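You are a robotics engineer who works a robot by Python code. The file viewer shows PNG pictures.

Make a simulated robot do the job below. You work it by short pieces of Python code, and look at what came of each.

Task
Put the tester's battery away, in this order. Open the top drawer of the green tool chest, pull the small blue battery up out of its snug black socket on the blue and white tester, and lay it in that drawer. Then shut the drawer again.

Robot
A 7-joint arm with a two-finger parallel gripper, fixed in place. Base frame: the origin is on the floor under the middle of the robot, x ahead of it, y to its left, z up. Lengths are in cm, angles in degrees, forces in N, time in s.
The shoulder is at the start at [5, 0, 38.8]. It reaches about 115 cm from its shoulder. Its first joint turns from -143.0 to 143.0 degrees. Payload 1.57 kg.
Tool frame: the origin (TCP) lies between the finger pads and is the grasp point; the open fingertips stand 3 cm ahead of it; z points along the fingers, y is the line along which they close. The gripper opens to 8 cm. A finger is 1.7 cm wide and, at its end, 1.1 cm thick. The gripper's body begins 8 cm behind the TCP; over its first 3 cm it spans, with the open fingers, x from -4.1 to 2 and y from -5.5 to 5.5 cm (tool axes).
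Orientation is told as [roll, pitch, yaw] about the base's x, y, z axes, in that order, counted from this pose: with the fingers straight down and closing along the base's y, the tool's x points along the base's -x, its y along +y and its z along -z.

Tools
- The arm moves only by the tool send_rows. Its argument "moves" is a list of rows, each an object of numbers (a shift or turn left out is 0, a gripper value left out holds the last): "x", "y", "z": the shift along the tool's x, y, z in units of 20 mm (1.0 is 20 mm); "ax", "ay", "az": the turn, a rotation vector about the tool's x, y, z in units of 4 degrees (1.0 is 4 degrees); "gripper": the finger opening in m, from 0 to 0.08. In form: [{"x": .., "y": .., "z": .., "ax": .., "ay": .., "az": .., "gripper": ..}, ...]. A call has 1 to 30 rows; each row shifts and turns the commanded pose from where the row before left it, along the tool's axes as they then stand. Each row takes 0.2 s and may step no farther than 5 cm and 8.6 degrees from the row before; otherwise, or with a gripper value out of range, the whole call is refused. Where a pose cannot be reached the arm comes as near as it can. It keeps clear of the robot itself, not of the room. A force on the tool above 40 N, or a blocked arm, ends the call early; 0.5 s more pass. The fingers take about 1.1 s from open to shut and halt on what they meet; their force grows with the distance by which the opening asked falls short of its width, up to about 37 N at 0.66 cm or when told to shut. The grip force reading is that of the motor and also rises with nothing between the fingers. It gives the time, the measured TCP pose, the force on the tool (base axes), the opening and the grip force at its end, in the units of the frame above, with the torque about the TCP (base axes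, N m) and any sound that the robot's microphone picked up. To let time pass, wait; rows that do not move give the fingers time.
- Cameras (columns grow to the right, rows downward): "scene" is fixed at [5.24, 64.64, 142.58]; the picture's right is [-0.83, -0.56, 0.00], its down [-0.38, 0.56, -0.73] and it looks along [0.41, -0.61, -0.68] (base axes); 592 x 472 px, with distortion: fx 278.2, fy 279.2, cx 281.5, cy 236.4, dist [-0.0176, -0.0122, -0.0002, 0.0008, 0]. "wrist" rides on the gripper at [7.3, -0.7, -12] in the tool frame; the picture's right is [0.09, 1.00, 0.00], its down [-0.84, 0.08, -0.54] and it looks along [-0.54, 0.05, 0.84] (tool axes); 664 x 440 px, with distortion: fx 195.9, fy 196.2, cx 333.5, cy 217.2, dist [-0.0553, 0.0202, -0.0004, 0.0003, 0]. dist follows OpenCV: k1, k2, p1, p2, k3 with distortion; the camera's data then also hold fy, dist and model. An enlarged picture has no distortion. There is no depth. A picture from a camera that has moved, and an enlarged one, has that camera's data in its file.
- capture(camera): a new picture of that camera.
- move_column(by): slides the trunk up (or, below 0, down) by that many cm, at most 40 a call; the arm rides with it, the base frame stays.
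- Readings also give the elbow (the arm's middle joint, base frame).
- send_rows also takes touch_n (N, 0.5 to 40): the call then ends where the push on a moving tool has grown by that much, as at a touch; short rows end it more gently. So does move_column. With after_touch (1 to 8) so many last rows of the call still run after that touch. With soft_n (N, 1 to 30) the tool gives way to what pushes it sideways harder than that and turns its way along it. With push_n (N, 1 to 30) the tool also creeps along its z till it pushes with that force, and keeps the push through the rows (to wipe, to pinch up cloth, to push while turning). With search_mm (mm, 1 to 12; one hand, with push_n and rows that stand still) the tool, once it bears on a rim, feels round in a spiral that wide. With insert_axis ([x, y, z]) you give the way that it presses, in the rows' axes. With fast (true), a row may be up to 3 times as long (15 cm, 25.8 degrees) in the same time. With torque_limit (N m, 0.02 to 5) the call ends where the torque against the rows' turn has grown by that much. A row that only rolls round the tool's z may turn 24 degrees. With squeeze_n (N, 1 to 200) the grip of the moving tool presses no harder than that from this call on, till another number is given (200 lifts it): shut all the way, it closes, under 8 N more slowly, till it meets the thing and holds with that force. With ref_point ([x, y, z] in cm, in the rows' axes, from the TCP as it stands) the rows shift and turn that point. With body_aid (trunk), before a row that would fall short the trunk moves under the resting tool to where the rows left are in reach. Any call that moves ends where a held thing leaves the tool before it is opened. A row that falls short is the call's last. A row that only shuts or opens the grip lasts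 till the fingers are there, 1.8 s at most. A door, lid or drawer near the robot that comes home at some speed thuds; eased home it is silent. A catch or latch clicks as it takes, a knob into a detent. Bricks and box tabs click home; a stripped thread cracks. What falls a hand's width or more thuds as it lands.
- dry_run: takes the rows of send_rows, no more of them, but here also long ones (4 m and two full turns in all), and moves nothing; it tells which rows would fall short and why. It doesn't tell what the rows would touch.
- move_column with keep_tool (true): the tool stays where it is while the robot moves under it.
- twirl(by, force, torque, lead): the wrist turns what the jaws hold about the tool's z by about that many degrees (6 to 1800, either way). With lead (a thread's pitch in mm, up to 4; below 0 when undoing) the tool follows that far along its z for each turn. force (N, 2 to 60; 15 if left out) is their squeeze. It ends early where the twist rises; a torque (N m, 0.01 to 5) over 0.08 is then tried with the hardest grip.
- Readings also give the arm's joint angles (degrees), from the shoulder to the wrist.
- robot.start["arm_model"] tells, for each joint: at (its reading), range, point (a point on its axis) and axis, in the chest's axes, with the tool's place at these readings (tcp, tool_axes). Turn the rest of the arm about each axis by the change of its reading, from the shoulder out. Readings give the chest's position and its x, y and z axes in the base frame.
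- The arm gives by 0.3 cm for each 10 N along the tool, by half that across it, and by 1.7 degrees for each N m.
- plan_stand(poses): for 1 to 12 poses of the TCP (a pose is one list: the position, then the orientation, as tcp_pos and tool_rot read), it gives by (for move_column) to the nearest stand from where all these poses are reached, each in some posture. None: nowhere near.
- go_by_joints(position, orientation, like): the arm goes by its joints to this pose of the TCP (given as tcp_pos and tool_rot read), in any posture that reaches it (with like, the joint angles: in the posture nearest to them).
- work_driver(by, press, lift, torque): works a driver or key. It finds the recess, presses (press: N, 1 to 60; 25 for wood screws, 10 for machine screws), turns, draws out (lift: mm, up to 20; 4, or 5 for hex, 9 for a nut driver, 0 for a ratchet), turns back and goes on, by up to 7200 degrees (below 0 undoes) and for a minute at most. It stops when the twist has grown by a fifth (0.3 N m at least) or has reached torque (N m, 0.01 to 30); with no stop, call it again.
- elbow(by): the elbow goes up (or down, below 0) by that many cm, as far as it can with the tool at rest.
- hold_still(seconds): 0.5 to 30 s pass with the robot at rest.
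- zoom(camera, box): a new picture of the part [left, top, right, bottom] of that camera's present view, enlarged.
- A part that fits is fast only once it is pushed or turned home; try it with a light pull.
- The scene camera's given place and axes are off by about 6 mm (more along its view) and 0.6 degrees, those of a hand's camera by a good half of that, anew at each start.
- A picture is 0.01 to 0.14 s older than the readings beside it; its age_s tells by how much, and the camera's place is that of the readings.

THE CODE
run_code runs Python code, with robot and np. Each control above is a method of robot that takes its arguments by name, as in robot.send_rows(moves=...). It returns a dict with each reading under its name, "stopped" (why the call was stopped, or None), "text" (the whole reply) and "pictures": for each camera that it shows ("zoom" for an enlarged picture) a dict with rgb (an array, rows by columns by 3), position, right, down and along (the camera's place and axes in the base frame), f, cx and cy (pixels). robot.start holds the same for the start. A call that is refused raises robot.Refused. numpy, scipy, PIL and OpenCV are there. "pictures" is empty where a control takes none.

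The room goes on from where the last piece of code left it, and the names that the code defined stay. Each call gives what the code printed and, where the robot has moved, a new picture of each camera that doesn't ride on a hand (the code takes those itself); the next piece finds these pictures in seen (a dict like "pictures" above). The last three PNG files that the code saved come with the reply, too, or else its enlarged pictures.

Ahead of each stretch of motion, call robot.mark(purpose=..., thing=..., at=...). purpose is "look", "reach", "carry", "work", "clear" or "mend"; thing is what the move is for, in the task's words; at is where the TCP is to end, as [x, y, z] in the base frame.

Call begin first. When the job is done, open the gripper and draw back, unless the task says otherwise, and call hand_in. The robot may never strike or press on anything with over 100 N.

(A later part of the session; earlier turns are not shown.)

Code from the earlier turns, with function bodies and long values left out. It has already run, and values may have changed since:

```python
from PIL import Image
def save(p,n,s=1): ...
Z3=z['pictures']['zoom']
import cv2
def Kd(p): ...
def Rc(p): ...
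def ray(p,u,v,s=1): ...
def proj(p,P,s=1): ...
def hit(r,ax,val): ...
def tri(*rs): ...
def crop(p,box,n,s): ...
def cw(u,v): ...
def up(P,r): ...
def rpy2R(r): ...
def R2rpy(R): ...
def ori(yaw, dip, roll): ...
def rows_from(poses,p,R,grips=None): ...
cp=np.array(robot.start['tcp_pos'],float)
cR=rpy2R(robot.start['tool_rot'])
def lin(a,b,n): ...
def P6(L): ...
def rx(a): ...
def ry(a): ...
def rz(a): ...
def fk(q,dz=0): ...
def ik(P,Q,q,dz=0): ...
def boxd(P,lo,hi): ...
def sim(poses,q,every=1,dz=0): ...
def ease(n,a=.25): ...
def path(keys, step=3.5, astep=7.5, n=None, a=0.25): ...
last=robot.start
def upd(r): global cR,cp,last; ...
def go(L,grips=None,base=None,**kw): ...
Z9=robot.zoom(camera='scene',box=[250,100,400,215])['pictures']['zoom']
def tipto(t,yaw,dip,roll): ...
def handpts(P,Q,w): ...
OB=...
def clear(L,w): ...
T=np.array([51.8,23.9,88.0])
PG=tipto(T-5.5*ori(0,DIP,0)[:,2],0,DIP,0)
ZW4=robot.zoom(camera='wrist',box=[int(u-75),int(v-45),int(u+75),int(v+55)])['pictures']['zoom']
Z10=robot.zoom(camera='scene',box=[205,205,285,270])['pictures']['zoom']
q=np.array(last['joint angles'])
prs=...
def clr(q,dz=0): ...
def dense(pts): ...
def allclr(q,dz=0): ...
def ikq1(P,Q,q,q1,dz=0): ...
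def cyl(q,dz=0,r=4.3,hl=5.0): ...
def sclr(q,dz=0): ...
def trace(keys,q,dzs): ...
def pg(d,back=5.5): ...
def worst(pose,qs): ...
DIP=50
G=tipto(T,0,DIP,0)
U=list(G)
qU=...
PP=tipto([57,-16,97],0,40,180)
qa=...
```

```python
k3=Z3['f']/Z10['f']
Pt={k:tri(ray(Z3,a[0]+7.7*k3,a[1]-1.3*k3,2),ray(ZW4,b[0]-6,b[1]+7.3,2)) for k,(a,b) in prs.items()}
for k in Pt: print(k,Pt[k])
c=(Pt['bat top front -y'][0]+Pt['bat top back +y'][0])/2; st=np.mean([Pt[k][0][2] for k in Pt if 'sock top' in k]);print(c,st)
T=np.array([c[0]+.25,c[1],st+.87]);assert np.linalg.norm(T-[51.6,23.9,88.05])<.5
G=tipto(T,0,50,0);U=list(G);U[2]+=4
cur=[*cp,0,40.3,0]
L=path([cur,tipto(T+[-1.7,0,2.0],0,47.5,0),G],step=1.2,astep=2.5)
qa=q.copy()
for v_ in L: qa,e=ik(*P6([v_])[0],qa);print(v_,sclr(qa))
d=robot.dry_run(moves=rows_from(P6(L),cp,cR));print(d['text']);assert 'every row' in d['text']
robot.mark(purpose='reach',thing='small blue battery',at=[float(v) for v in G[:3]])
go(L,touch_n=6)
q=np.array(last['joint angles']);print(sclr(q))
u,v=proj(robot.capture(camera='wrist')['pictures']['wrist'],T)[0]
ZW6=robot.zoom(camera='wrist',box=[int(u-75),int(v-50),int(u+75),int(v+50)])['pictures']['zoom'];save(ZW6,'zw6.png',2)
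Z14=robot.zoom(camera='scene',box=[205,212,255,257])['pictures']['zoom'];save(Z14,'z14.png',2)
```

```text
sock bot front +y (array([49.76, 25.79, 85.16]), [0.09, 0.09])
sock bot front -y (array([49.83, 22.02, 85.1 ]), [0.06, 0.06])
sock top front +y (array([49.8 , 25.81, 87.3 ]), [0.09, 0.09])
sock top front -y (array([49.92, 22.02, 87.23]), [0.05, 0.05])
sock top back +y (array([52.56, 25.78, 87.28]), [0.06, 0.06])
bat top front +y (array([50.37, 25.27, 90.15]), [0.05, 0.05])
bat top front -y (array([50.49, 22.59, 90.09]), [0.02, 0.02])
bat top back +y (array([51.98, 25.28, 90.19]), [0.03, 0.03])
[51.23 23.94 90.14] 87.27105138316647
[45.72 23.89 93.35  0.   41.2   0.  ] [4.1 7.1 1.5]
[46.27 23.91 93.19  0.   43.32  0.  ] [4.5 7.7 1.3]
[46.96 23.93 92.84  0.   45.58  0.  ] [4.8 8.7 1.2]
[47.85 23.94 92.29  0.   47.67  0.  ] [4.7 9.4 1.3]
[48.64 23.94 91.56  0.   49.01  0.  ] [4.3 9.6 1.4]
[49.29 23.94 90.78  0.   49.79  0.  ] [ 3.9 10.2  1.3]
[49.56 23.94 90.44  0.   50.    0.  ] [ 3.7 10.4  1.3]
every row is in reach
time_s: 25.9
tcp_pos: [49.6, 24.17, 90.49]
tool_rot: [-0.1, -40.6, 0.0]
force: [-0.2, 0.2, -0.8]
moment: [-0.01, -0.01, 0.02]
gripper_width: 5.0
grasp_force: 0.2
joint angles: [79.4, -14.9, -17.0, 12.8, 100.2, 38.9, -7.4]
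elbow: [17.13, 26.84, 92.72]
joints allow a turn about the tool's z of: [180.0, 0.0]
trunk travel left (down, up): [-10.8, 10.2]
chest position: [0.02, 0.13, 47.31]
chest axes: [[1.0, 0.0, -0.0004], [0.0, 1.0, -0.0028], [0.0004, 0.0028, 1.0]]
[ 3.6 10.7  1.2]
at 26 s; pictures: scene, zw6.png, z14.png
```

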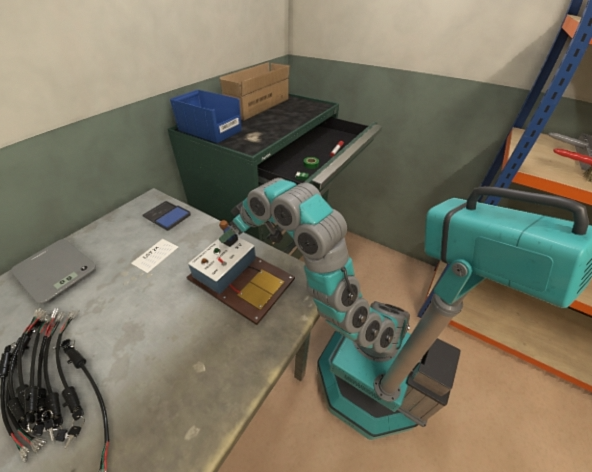

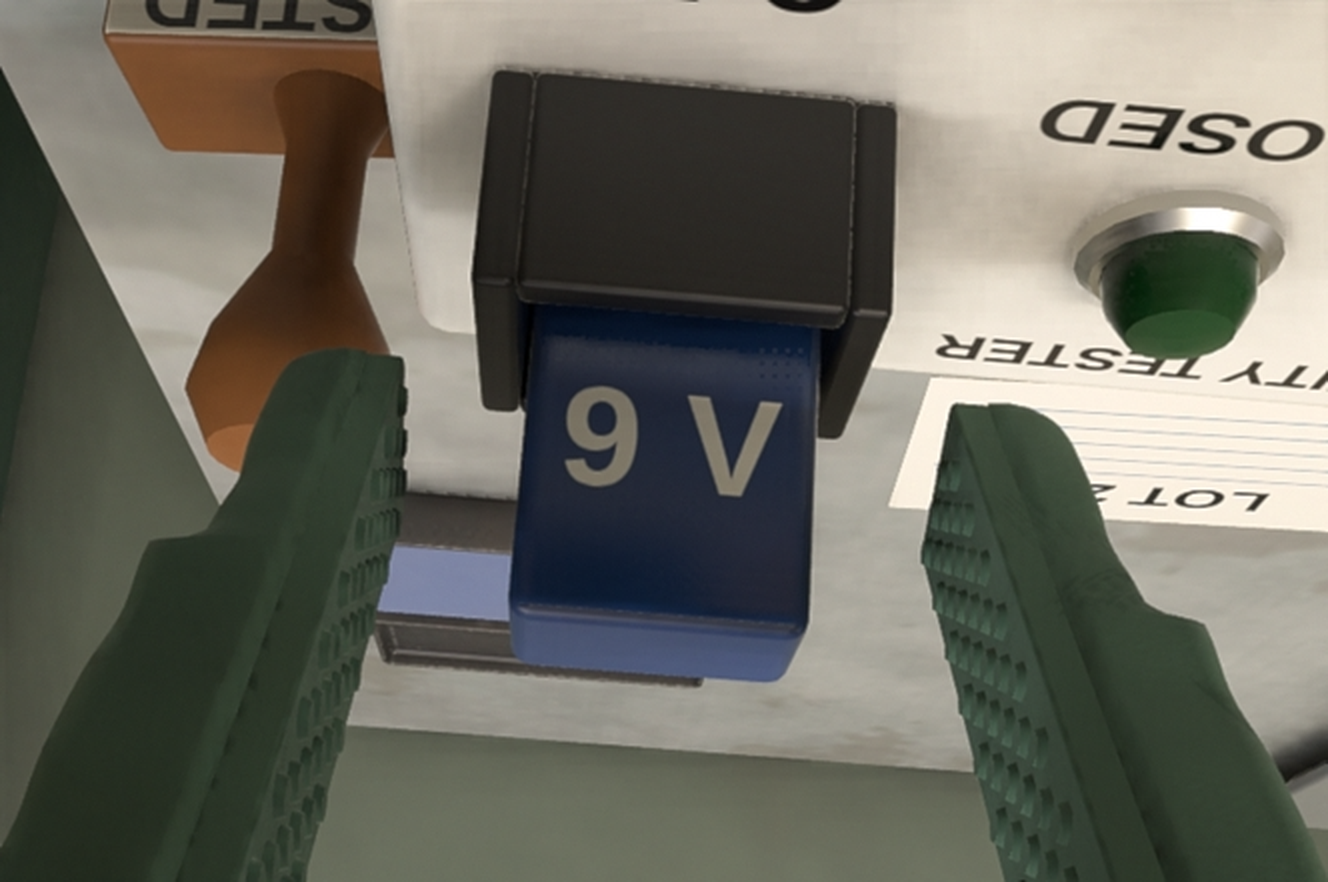

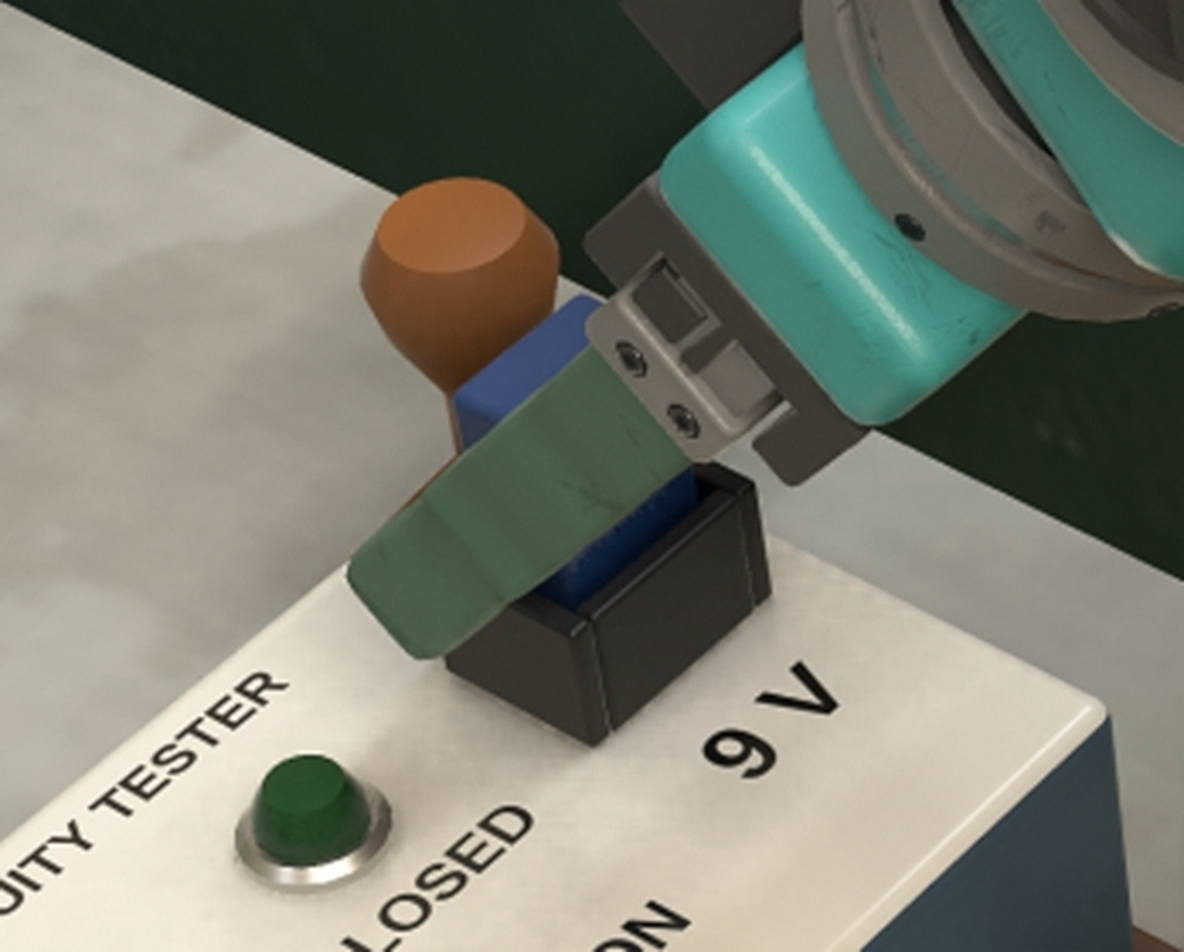

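```python
o6={'sock bot front +y':(898,105),'sock bot front -y':(494,70),'sock top front +y':(892,315),'sock top front -y':(472,277),'sock top back +y':(839,439),'bat top front +y':(810,633),'bat top front -y':(507,608),'bat top back +y':(786,685)}
for k,b in o6.items():
    a=prs[k][0];r=ray(ZW6,b[0]-6,b[1]+7.3,2)
    print(k,tri(ray(Z3,a[0]+7.7*k3,a[1]-1.3*k3,2),r),hit(r,0,Pt[k][0][0]))
print([cp+cR@np.array(v) for v in [(.85,0,3),(0,0,3),(-.85,0,3)]])
print(proj(Z14,[cp+cR@np.array(v) for v in [(.8,3.5,3),(-.8,3.5,3)]],2))
```

```text
sock bot front +y (array([49.79, 25.76, 85.25]), [0.01, 0.01]) [49.76 25.75 85.28]
sock bot front -y (array([49.84, 22.  , 85.22]), [0.04, 0.04]) [49.83 21.99 85.27]
sock top front +y (array([49.82, 25.77, 87.41]), [0.02, 0.02]) [49.8  25.76 87.44]
sock top front -y (array([49.9 , 22.  , 87.34]), [0.04, 0.04]) [49.92 21.98 87.37]
sock top back +y (array([52.56, 25.76, 87.4 ]), [0.04, 0.04]) [52.56 25.73 87.44]
bat top front +y (array([50.36, 25.24, 90.27]), [0.05, 0.05]) [50.37 25.21 90.3 ]
bat top front -y (array([50.45, 22.59, 90.22]), [0.07, 0.07]) [50.49 22.54 90.26]
bat top back +y (array([51.97, 25.25, 90.29]), [0.05, 0.05]) [51.98 25.22 90.33]
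[array([50.91, 24.16, 87.66]), array([51.55, 24.16, 88.21]), array([52.2 , 24.16, 88.77])]
[[422.75 664.28]
 [344.02 572.13]]
at 26 s; pictures: none, as the robot has not moved
```

```python
robot.mark(purpose='reach',thing='small blue battery',at=[float(v) for v in G[:3]])
upd(robot.send_rows(moves=[dict(gripper=0.0)]))
assert 2.2<last['gripper_width']<2.9
Pg,Rg=cp.copy(),cR.copy()
robot.mark(purpose='work',thing='small blue battery (pull up out of its socket)',at=[float(v) for v in U[:3]])
def shift(vs,R=None):
    R=cR if R is None else R
    return [dict(zip('xyz',map(float,R.T@np.array(v)/2))) for v in vs]
upd(robot.send_rows(moves=shift([(0,0,d) for d in (.15,.2,.25,.3,.3,.3)])))
q=np.array(last['joint angles']);print(sclr(q))
ZW7=robot.zoom(camera='wrist',box=[int(u-75),int(v-60),int(u+75),int(v+40)])['pictures']['zoom'];save(ZW7,'zw7.png',2)
Z15=robot.zoom(camera='scene',box=[205,212,255,257])['pictures']['zoom'];save(Z15,'z15.png',2)
```

```text
time_s: 27.3
tcp_pos: [49.64, 24.17, 90.5]
tool_rot: [-0.3, -39.9, -0.1]
force: [-0.3, -0.1, 0.4]
mean force: [-0.07, -0.09, 0.46]
moment: [-0.01, 0.0, -0.02]
gripper_width: 2.52
grasp_force: 37.2
joint angles: [79.6, -14.7, -16.9, 12.4, 100.1, 39.0, -6.7]
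elbow: [17.16, 26.6, 92.69]
joints allow a turn about the tool's z of: [180.0, 0.0]
trunk travel left (down, up): [-10.8, 10.2]
chest position: [0.02, 0.14, 47.3]
chest axes: [[1.0, 0.0, -0.0005], [0.0, 1.0, -0.0029], [0.0005, 0.0029, 1.0]]
time_s: 28.8
tcp_pos: [49.75, 23.98, 91.93]
tool_rot: [-0.3, -39.9, -0.2]
force: [0.6, -0.1, -1.7]
moment: [0.01, 0.0, -0.02]
gripper_width: 2.52
grasp_force: 37.6
joint angles: [75.8, -12.3, -16.6, 10.0, 95.9, 38.0, -1.2]
elbow: [16.36, 24.51, 94.69]
joints allow a turn about the tool's z of: [170.0, 0.0]
trunk travel left (down, up): [-10.8, 10.2]
chest position: [0.02, 0.12, 47.26]
chest axes: [[1.0, 0.0, -0.0005], [0.0, 1.0, -0.0027], [0.0005, 0.0027, 1.0]]
[5.7 8.1 1.4]
at 29 s; pictures: scene, zw7.png, z15.png
```

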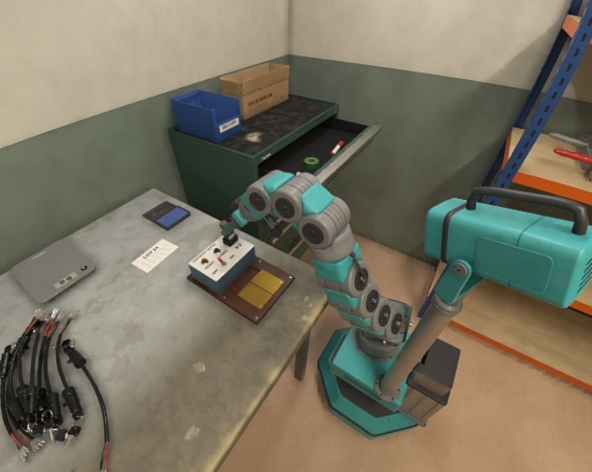

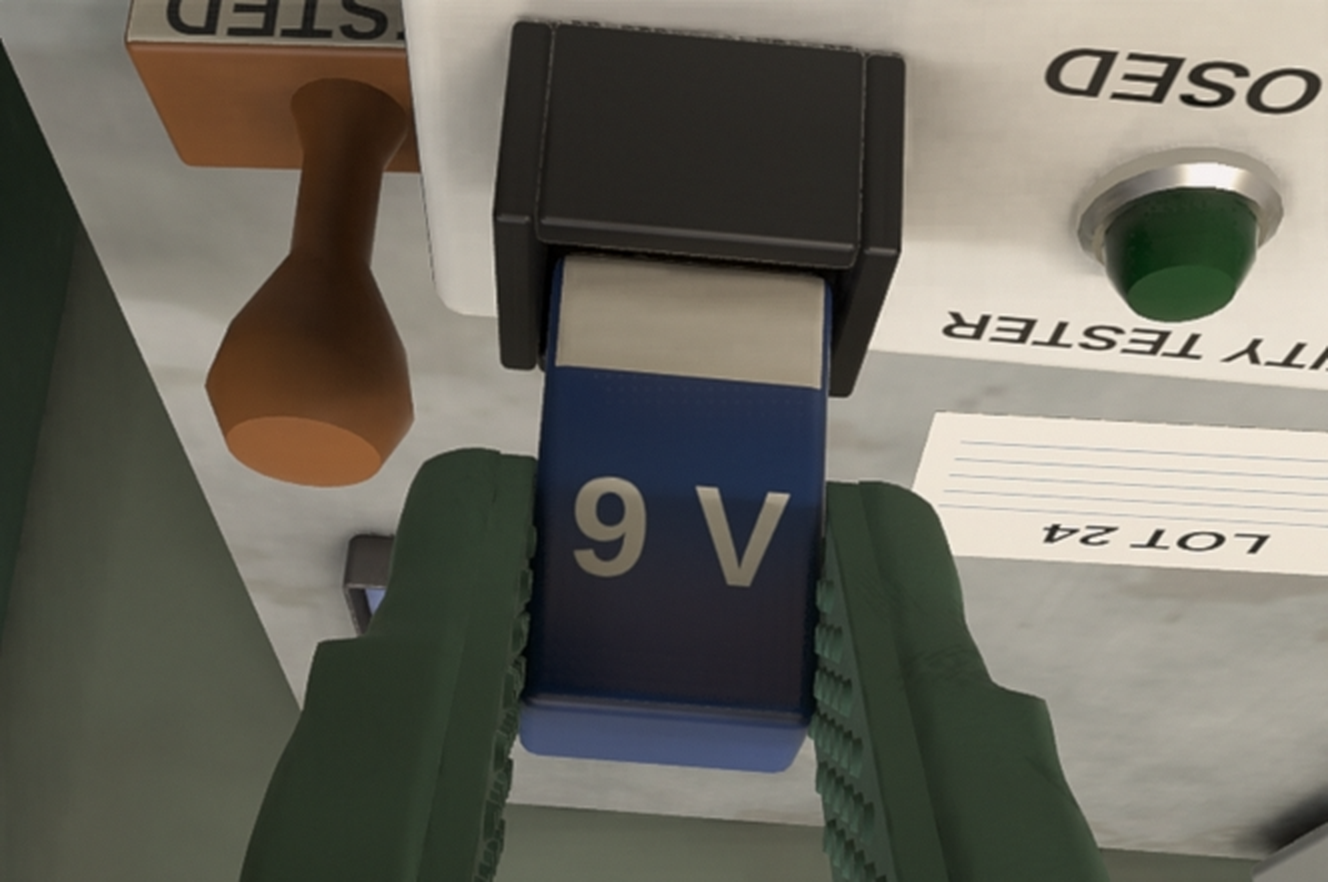

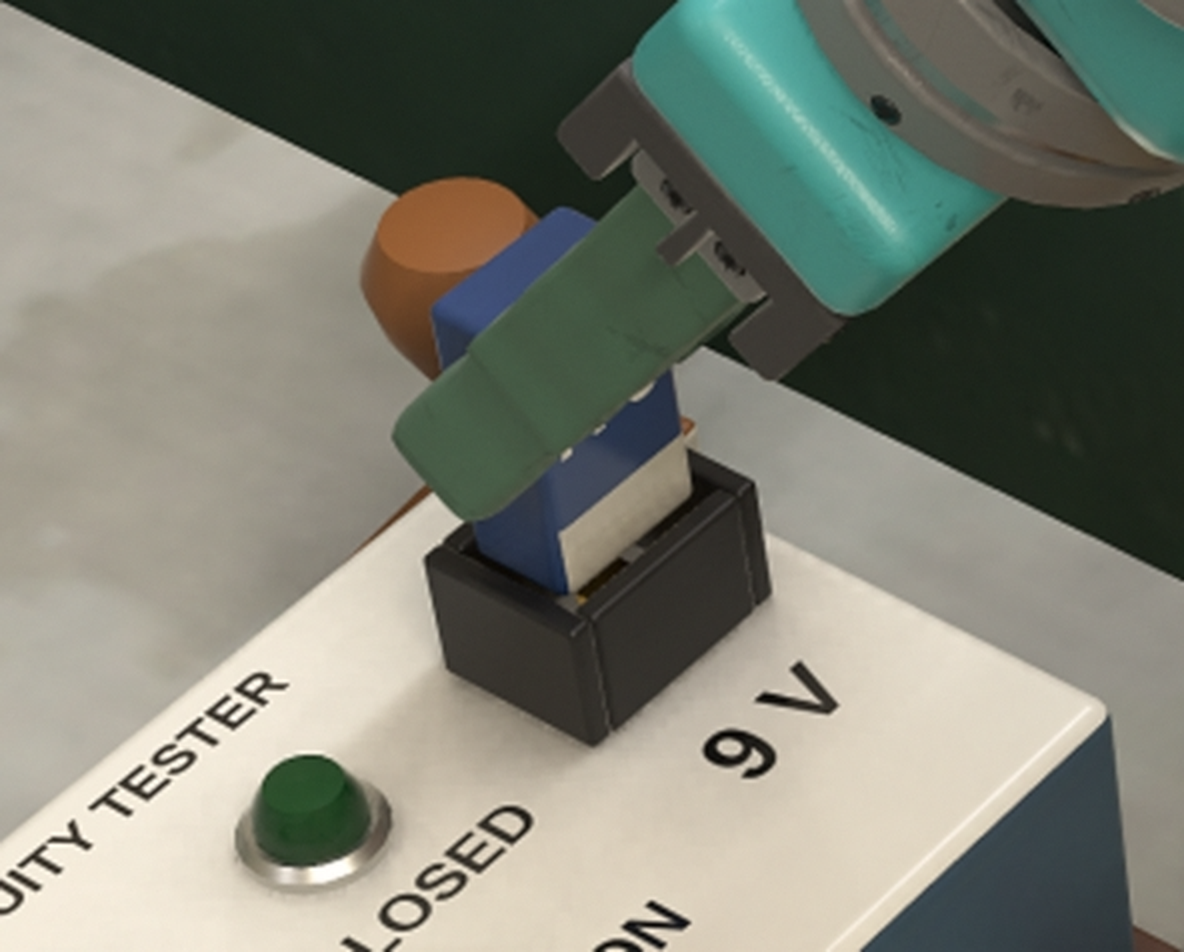

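```python
cur=[*cp,0,50,0];U=list(cur);U[2]+=2.0
yp=8
PL=tipto([58.0,-17.5,87.2],yp,44,180);PP=list(PL);PP[2]+=2.5
keys=[U,tipto([53,15,95.5],16,46,55),tipto([56,-4,97.5],20,40,155),tipto([57.8,-16,94],yp+2,43,178),PP]
L3=path(keys,step=4,astep=8.4,a=.15)
L3=[np.array(cur)+[0,0,d,0,0,0] for d in (.5,1.2,2.0)]+list(L3)
print(len(L3),clear(L3+[PL],4))
qa=q.copy()
for i,v_ in enumerate(L3+[np.array(PL)]):
    qa,e=ik(*P6([v_])[0],qa)
    if i%3==0 or i==len(L3): print(i,v_,qa.round(0),'%.1f'%e,sclr(qa),worst(v_,qa))
rows=rows_from(P6(L3),cp,cR)
print(max(np.linalg.norm([r['ax'],r['ay'],r['az']])*4 for r in rows),robot.dry_run(moves=rows)['text'])
zf=87.07
print('tape',hit(ray(Z9,482,503,2),2,zf+1.9),'batt',[hit(ray(Z9,*p,2),2,zf+1.7) for p in [(371,595),(362,621),(460,604),(452,633)]])
```

```text
28 {'handle': 2.1, 'front': 0.9, 'side': 3.5, 'chest': 4.2, 'tester': 4.6, 'table': 10.3, 'batt': 0.6}
0 [49.75 23.98 92.43  0.   50.    0.  ] [ 77. -12. -16.   9.  96.  38.   1.] 0.0 [5.7 8.  1.8] ((np.float64(5.7), 77, np.float64(26.9)), -43, 77, np.float64(24.7))
3 [49.8  23.62 94.1   0.76 49.84  2.14] [ 79. -10. -15.   7.  97.  38.   6.] 0.0 [6.  7.5 2.5] ((np.float64(6.0), 79, np.float64(27.1)), -41, 79, np.float64(24.4))
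6 [50.35 19.27 96.13  9.82 47.93 27.58] [ 81. -10. -14.   9. 100.  38.  16.] 0.0 [5.8 7.4 3.1] ((np.float64(5.8), 81, np.float64(22.7)), -39, 81, np.float64(22.3))
9 [51.03 14.17 97.7  16.1  45.91 56.4 ] [ 84.  -8. -14.  10. 102.  38.  34.] 0.0 [5.4 7.7 4.2] ((np.float64(5.4), 84, np.float64(18.8)), -36, 84, np.float64(18.8))
12 [51.64  9.86 98.38 17.74 44.05 82.21] [ 88.  -8. -14.  10. 104.  39.  53.] 0.0 [4.9 8.3 4.8] ((np.float64(4.9), 88, np.float64(16.4)), -32, 88, np.float64(16.4))
15 [ 52.24   5.78  98.92  18.96  42.15 107.7 ] [ 90.  -7. -14.  11. 105.  38.  74.] 0.0 [4.5 9.  5.4] ((np.float64(4.5), 90, np.float64(15.0)), -30, 90, np.float64(15.0))
18 [ 52.96   1.05  99.3   19.75  40.6  132.9 ] [ 93.  -5. -14.  10. 106.  38.  96.] 0.0 [ 4.9 10.   6.3] ((np.float64(4.9), 93, np.float64(14.5)), -27, 93, np.float64(14.5))
21 [ 53.98  -5.74  99.39  19.79  40.06 157.65] [ 97.  -2. -15.   7. 106.  37. 121.] 0.0 [ 8.7 11.7  8.1] ((np.float64(8.0), 105, np.float64(14.3)), -23, 113, np.float64(13.7))
24 [ 55.43 -15.05  96.98  11.57  42.43 175.9 ] [103.   1. -16.   4. 102.  35. 145.] 0.0 [13.4 16.5  9.1] ((np.float64(11.1), -9, np.float64(12.8)), -17, 135, np.float64(12.4))
27 [ 55.86 -17.8   91.78   8.    44.   180.  ] [102.  -3. -19.  10. 102.  36. 135.] 0.0 [ 8.2 16.   8. ] ((np.float64(6.1), 118, np.float64(7.4)), -18, 118, np.float64(7.4))
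28 [ 55.86 -17.8   89.28   8.    44.   180.  ] [100.  -4. -21.  13. 103.  36. 129.] 0.0 [ 6.1 16.7  7.3] ((np.float64(3.8), 116, np.float64(5.0)), -20, 116, np.float64(5.0))
8.247750416328211 every row is in reach
tape [ 53.29 -26.78  88.97] batt [array([ 53.27, -16.03,  88.77]), array([ 52.34, -13.74,  88.77]), array([ 49.29, -17.73,  88.77]), array([ 48.25, -15.22,  88.77])]
at 29 s; pictures: scene
```

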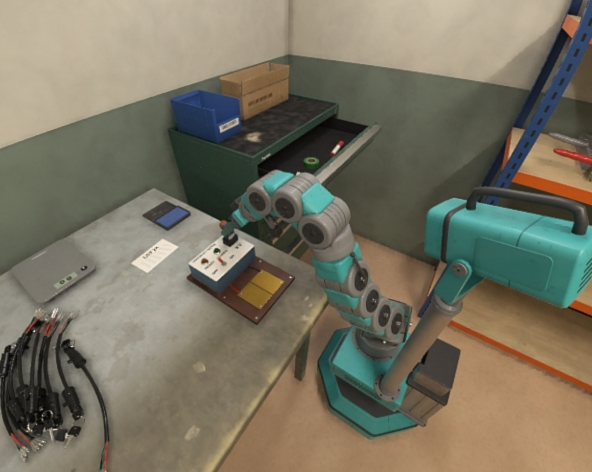

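```python
yp=6
PL=tipto([58.7,-17.5,87.2],yp,44,180);PP=list(PL);PP[2]+=2.5
keys=[U,tipto([53,15,95.5],16,46,55),tipto([56,-4,97.5],20,40,155),tipto([57.8,-16,94],yp+3,43,178),PP]
L3=[np.array(cur)+[0,0,d,0,0,0] for d in (.5,1.2,2.0)]+list(path(keys,n=27,step=3.2,astep=8.4,a=.15))
print(len(L3),clear(L3+[PL],4))
rows=rows_from(P6(L3),cp,cR);m=max(np.linalg.norm([r['ax'],r['ay'],r['az']])*4 for r in rows)
d=robot.dry_run(moves=rows);print(m,d['text']);assert 'every row' in d['text'] and m<8.6
robot.mark(purpose='carry',thing='small blue battery, to the top drawer',at=[float(v) for v in PP[:3]])
go(L3)
q=np.array(last['joint angles']);print(sclr(q))
W8=robot.capture(camera='wrist')['pictures']['wrist'];save(W8,'w8.png',2)
Z16=robot.zoom(camera='scene',box=[260,125,350,200])['pictures']['zoom'];save(Z16,'z16.png',2)
```

```text
30 {'handle': 2.5, 'front': 1.5, 'side': 3.5, 'chest': 3.6, 'tester': 4.6, 'table': 10.3, 'batt': 0.6}
7.829123857676595 every row is in reach
time_s: 35.9
tcp_pos: [56.52, -17.58, 91.69]
tool_rot: [0.0, 46.4, -173.3]
force: [-1.1, 0.1, -0.7]
moment: [0.02, -0.01, -0.02]
gripper_width: 2.52
grasp_force: 37.3
joint angles: [85.1, -0.5, -16.6, 10.7, 84.5, 33.1, 136.9]
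elbow: [22.32, -5.22, 98.65]
joints allow a turn about the tool's z of: [30.0, -310.0]
trunk travel left (down, up): [-10.8, 10.2]
chest position: [0.12, 0.0, 47.22]
chest axes: [[1.0, 0.0, -0.0009], [0.0, 1.0, -0.0004], [0.0009, 0.0004, 1.0]]
[ 8.8 13.8  9. ]
at 36 s; pictures: scene, w8.png, z16.png
```

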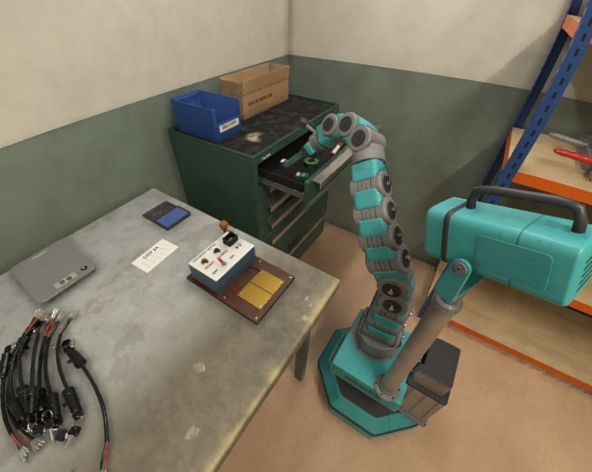

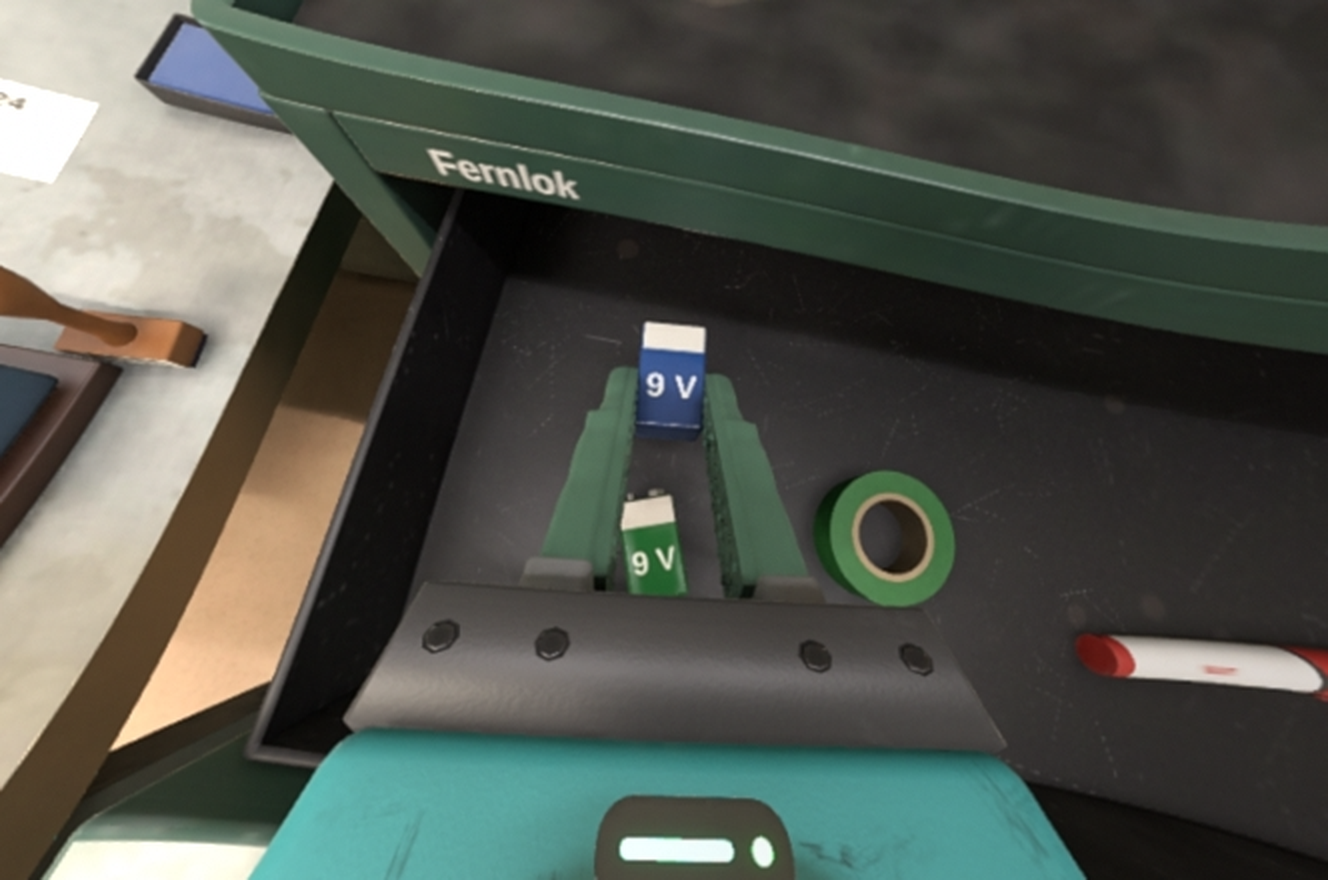

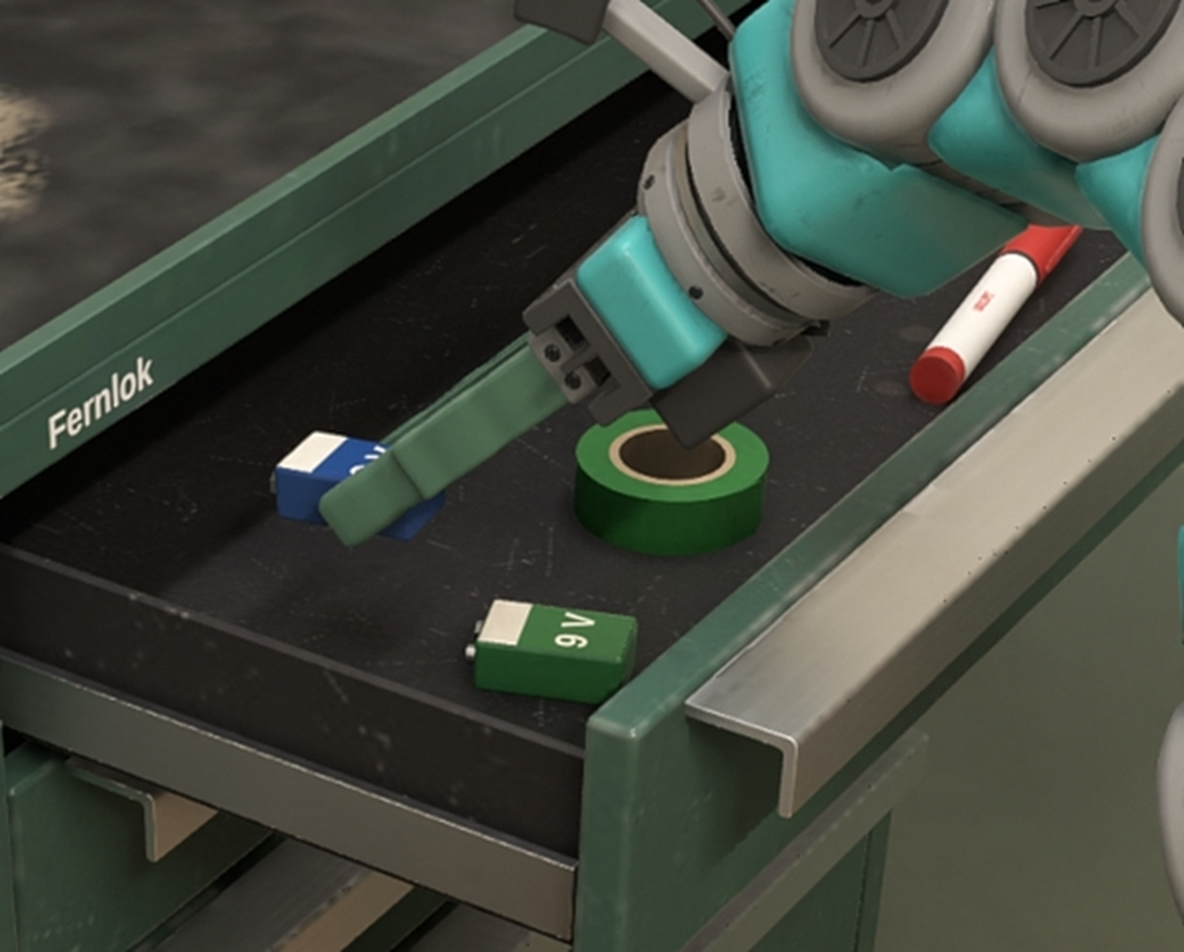

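```python
gt=[tri(ray(Z16,*a,2),ray(W8,*b,2)) for a,b in [((476,641),(624,502)),((494,599),(671,494))]]
bt=[tri(ray(Z16,*a,2),ray(W8,*b,2)) for a,b in [((279,466),(644,322)),((315,431),(706,327))]]
print(gt,bt);gap=np.mean([b[0][2] for b in bt])-np.mean([g[0][2] for g in gt]);print(gap)
assert 1.5<gap<3.6
robot.mark(purpose='carry',thing='small blue battery, onto the floor of the top drawer',at=[float(cp[0]),float(cp[1]),float(cp[2]-gap)])
n1=int((gap-.5)/.45)
steps=[(0,0,-(gap-.5)/n1)]*n1+[(0,0,-.15)]*8
upd(robot.send_rows(moves=shift(steps),touch_n=2.5))
W9=robot.capture(camera='wrist')['pictures']['wrist'];save(W9,'w9.png',2)
Z17=robot.zoom(camera='scene',box=[260,125,350,200])['pictures']['zoom'];save(Z17,'z17.png',2)
```

```text
[(array([ 53.89, -16.38,  87.  ]), [0.07, 0.07]), (array([ 54.6 , -18.46,  87.22]), [0.03, 0.03])] [(array([ 60.88, -15.93,  90.9 ]), [0.02, 0.02]), (array([ 61.26, -18.47,  90.85]), [0.04, 0.04])]
3.767971033387653
Traceback (most recent call last):
  File "code37", line 5, in <module>
    assert 1.5<gap<3.6
           ^^^^^^^^^^^
AssertionError
at 36 s; pictures: none, as the robot has not moved
```

```python
ZW8=robot.zoom(camera='wrist',box=[260,150,490,305])['pictures']['zoom'];save(ZW8,'zw8.png',2)
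Z18=robot.zoom(camera='scene',box=[277,150,322,185])['pictures']['zoom'];save(Z18,'z18.png',2)
im=cv2.resize(Z16['rgb'].astype(np.uint8),None,fx=2,fy=2,interpolation=cv2.INTER_CUBIC)
for a,b in proj(Z16,handpts(cp,cR,2.6),2): cv2.circle(im,(int(a),int(b)),2,(255,0,0),-1)
Image.fromarray(im).save('ov.png')
```

```text
at 36 s; pictures: zw8.png, z18.png, ov.png
```

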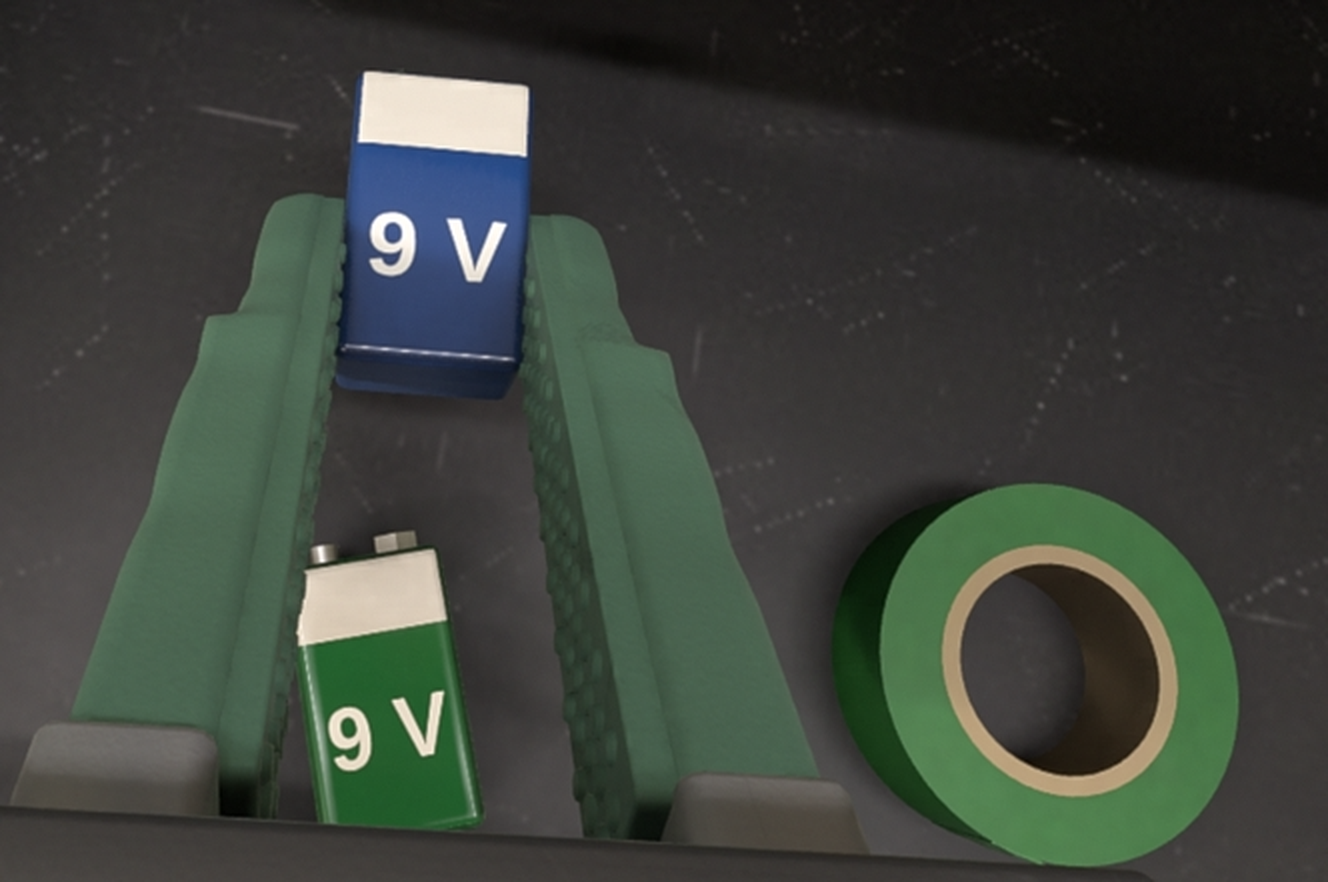

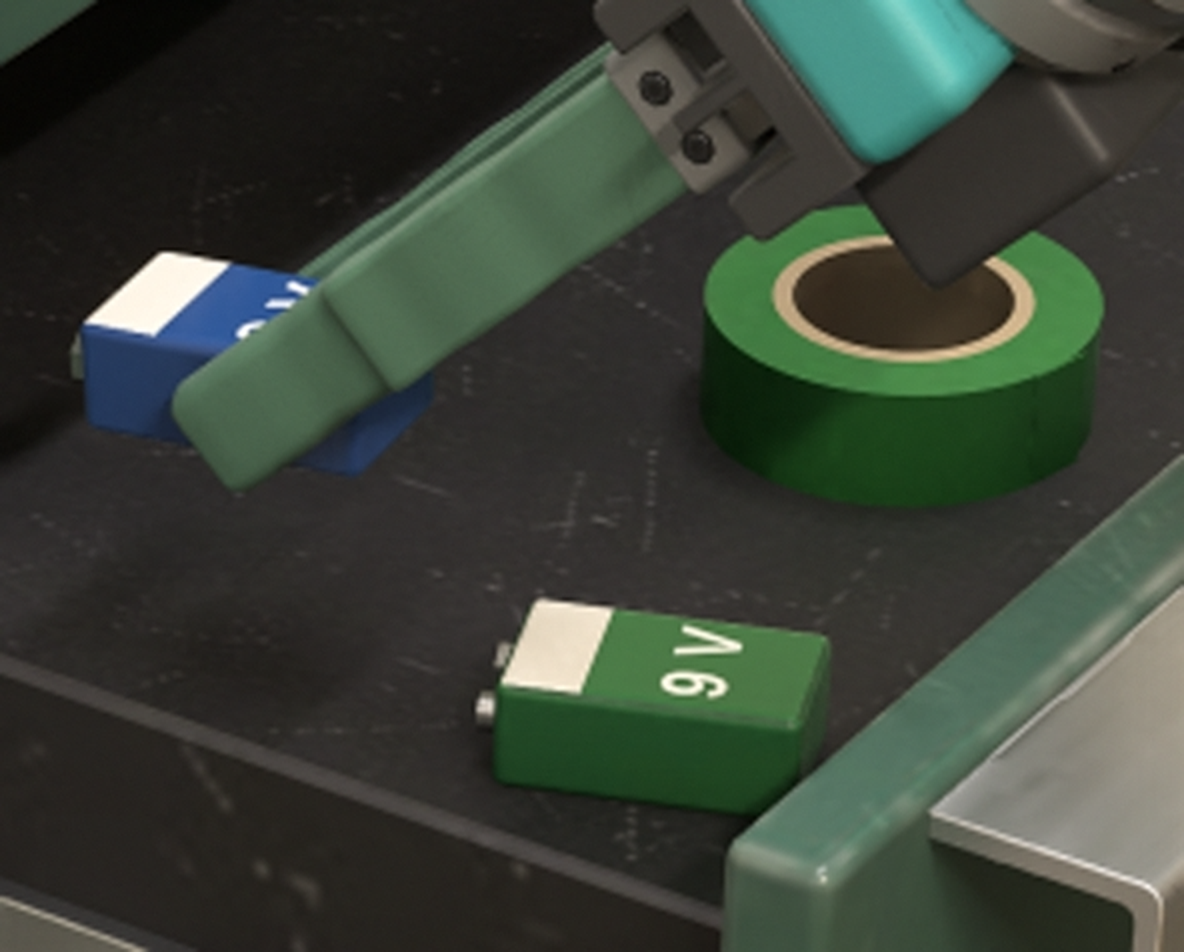

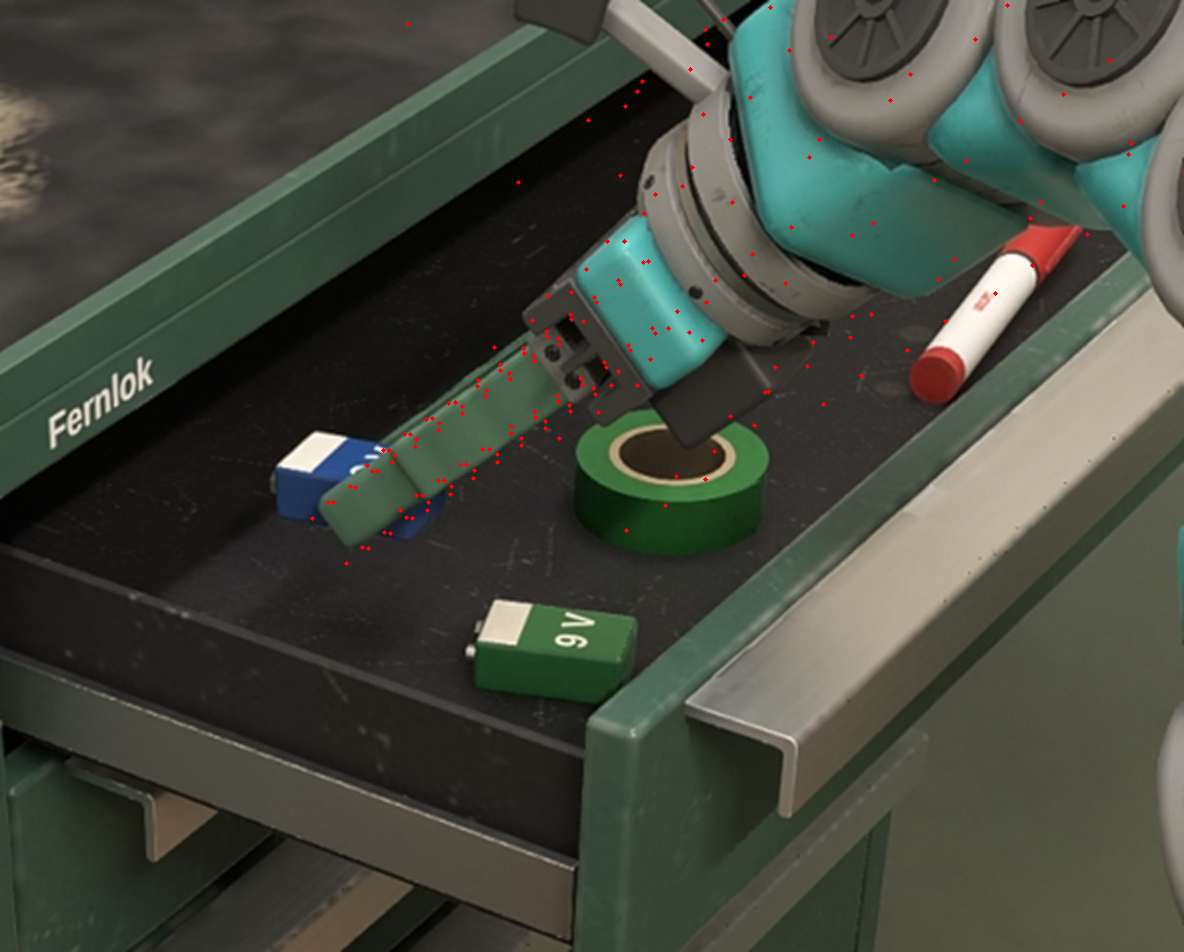

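```python
gt=[tri(ray(Z18,*a,2),ray(ZW8,*b,2)) for a,b in [((581,693),(301,646)),((613,608),(446,620)),((538,600),(435,548))]]
bt=[tri(ray(Z18,*a,2),ray(ZW8,*b,2)) for a,b in [((155,334),(359,141)),((231,263),(526,156)),((162,252),(528,85))]]
print(gt,bt);gap=np.mean([b[0][2] for b in bt])-np.mean([g[0][2] for g in gt]);print(gap)
assert 2.5<gap<4.4
robot.mark(purpose='carry',thing='small blue battery, onto the floor of the top drawer',at=[float(cp[0]+1.2),float(cp[1]),float(cp[2]-gap)])
n1=7
steps=[(1.2/n1,0,-(gap-.5)/n1)]*n1+[(0,0,-.15)]*8
upd(robot.send_rows(moves=shift(steps),touch_n=2.5))
ZW9=robot.zoom(camera='wrist',box=[260,150,490,305])['pictures']['zoom'];save(ZW9,'zw9.png',2)
Z17=robot.zoom(camera='scene',box=[270,140,335,192])['pictures']['zoom'];save(Z17,'z17.png',2)
```

```text
[(array([ 52.6 , -16.6 ,  87.19]), [0.06, 0.06]), (array([ 53.43, -18.85,  87.24]), [0.06, 0.06]), (array([ 54.54, -18.48,  87.19]), [0.04, 0.04])] [(array([ 59.79, -16.13,  90.92]), [0.07, 0.07]), (array([ 60.07, -18.55,  90.93]), [0.08, 0.08]), (array([ 61.24, -18.42,  90.83]), [0.05, 0.05])]
3.688761478503096
time_s: 39.0
tcp_pos: [57.97, -17.69, 88.15]
tool_rot: [0.0, 46.4, -173.3]
force: [0.9, -0.4, -0.4]
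moment: [-0.01, 0.01, 0.03]
gripper_width: 2.52
grasp_force: 37.1
joint angles: [81.4, -1.3, -18.4, 13.2, 85.3, 31.7, 131.3]
elbow: [23.7, -3.88, 97.2]
joints allow a turn about the tool's z of: [40.0, -310.0]
trunk travel left (down, up): [-10.8, 10.2]
chest position: [0.12, 0.0, 47.22]
chest axes: [[1.0, 0.0, -0.0009], [0.0, 1.0, -0.0004], [0.0009, 0.0004, 1.0]]
stopped in row 13: the force on the tool changed by as much as was asked; the commanded pose now lies on the row's line, as far along as the tool got
at 39 s; pictures: scene, zw9.png, z17.png
```

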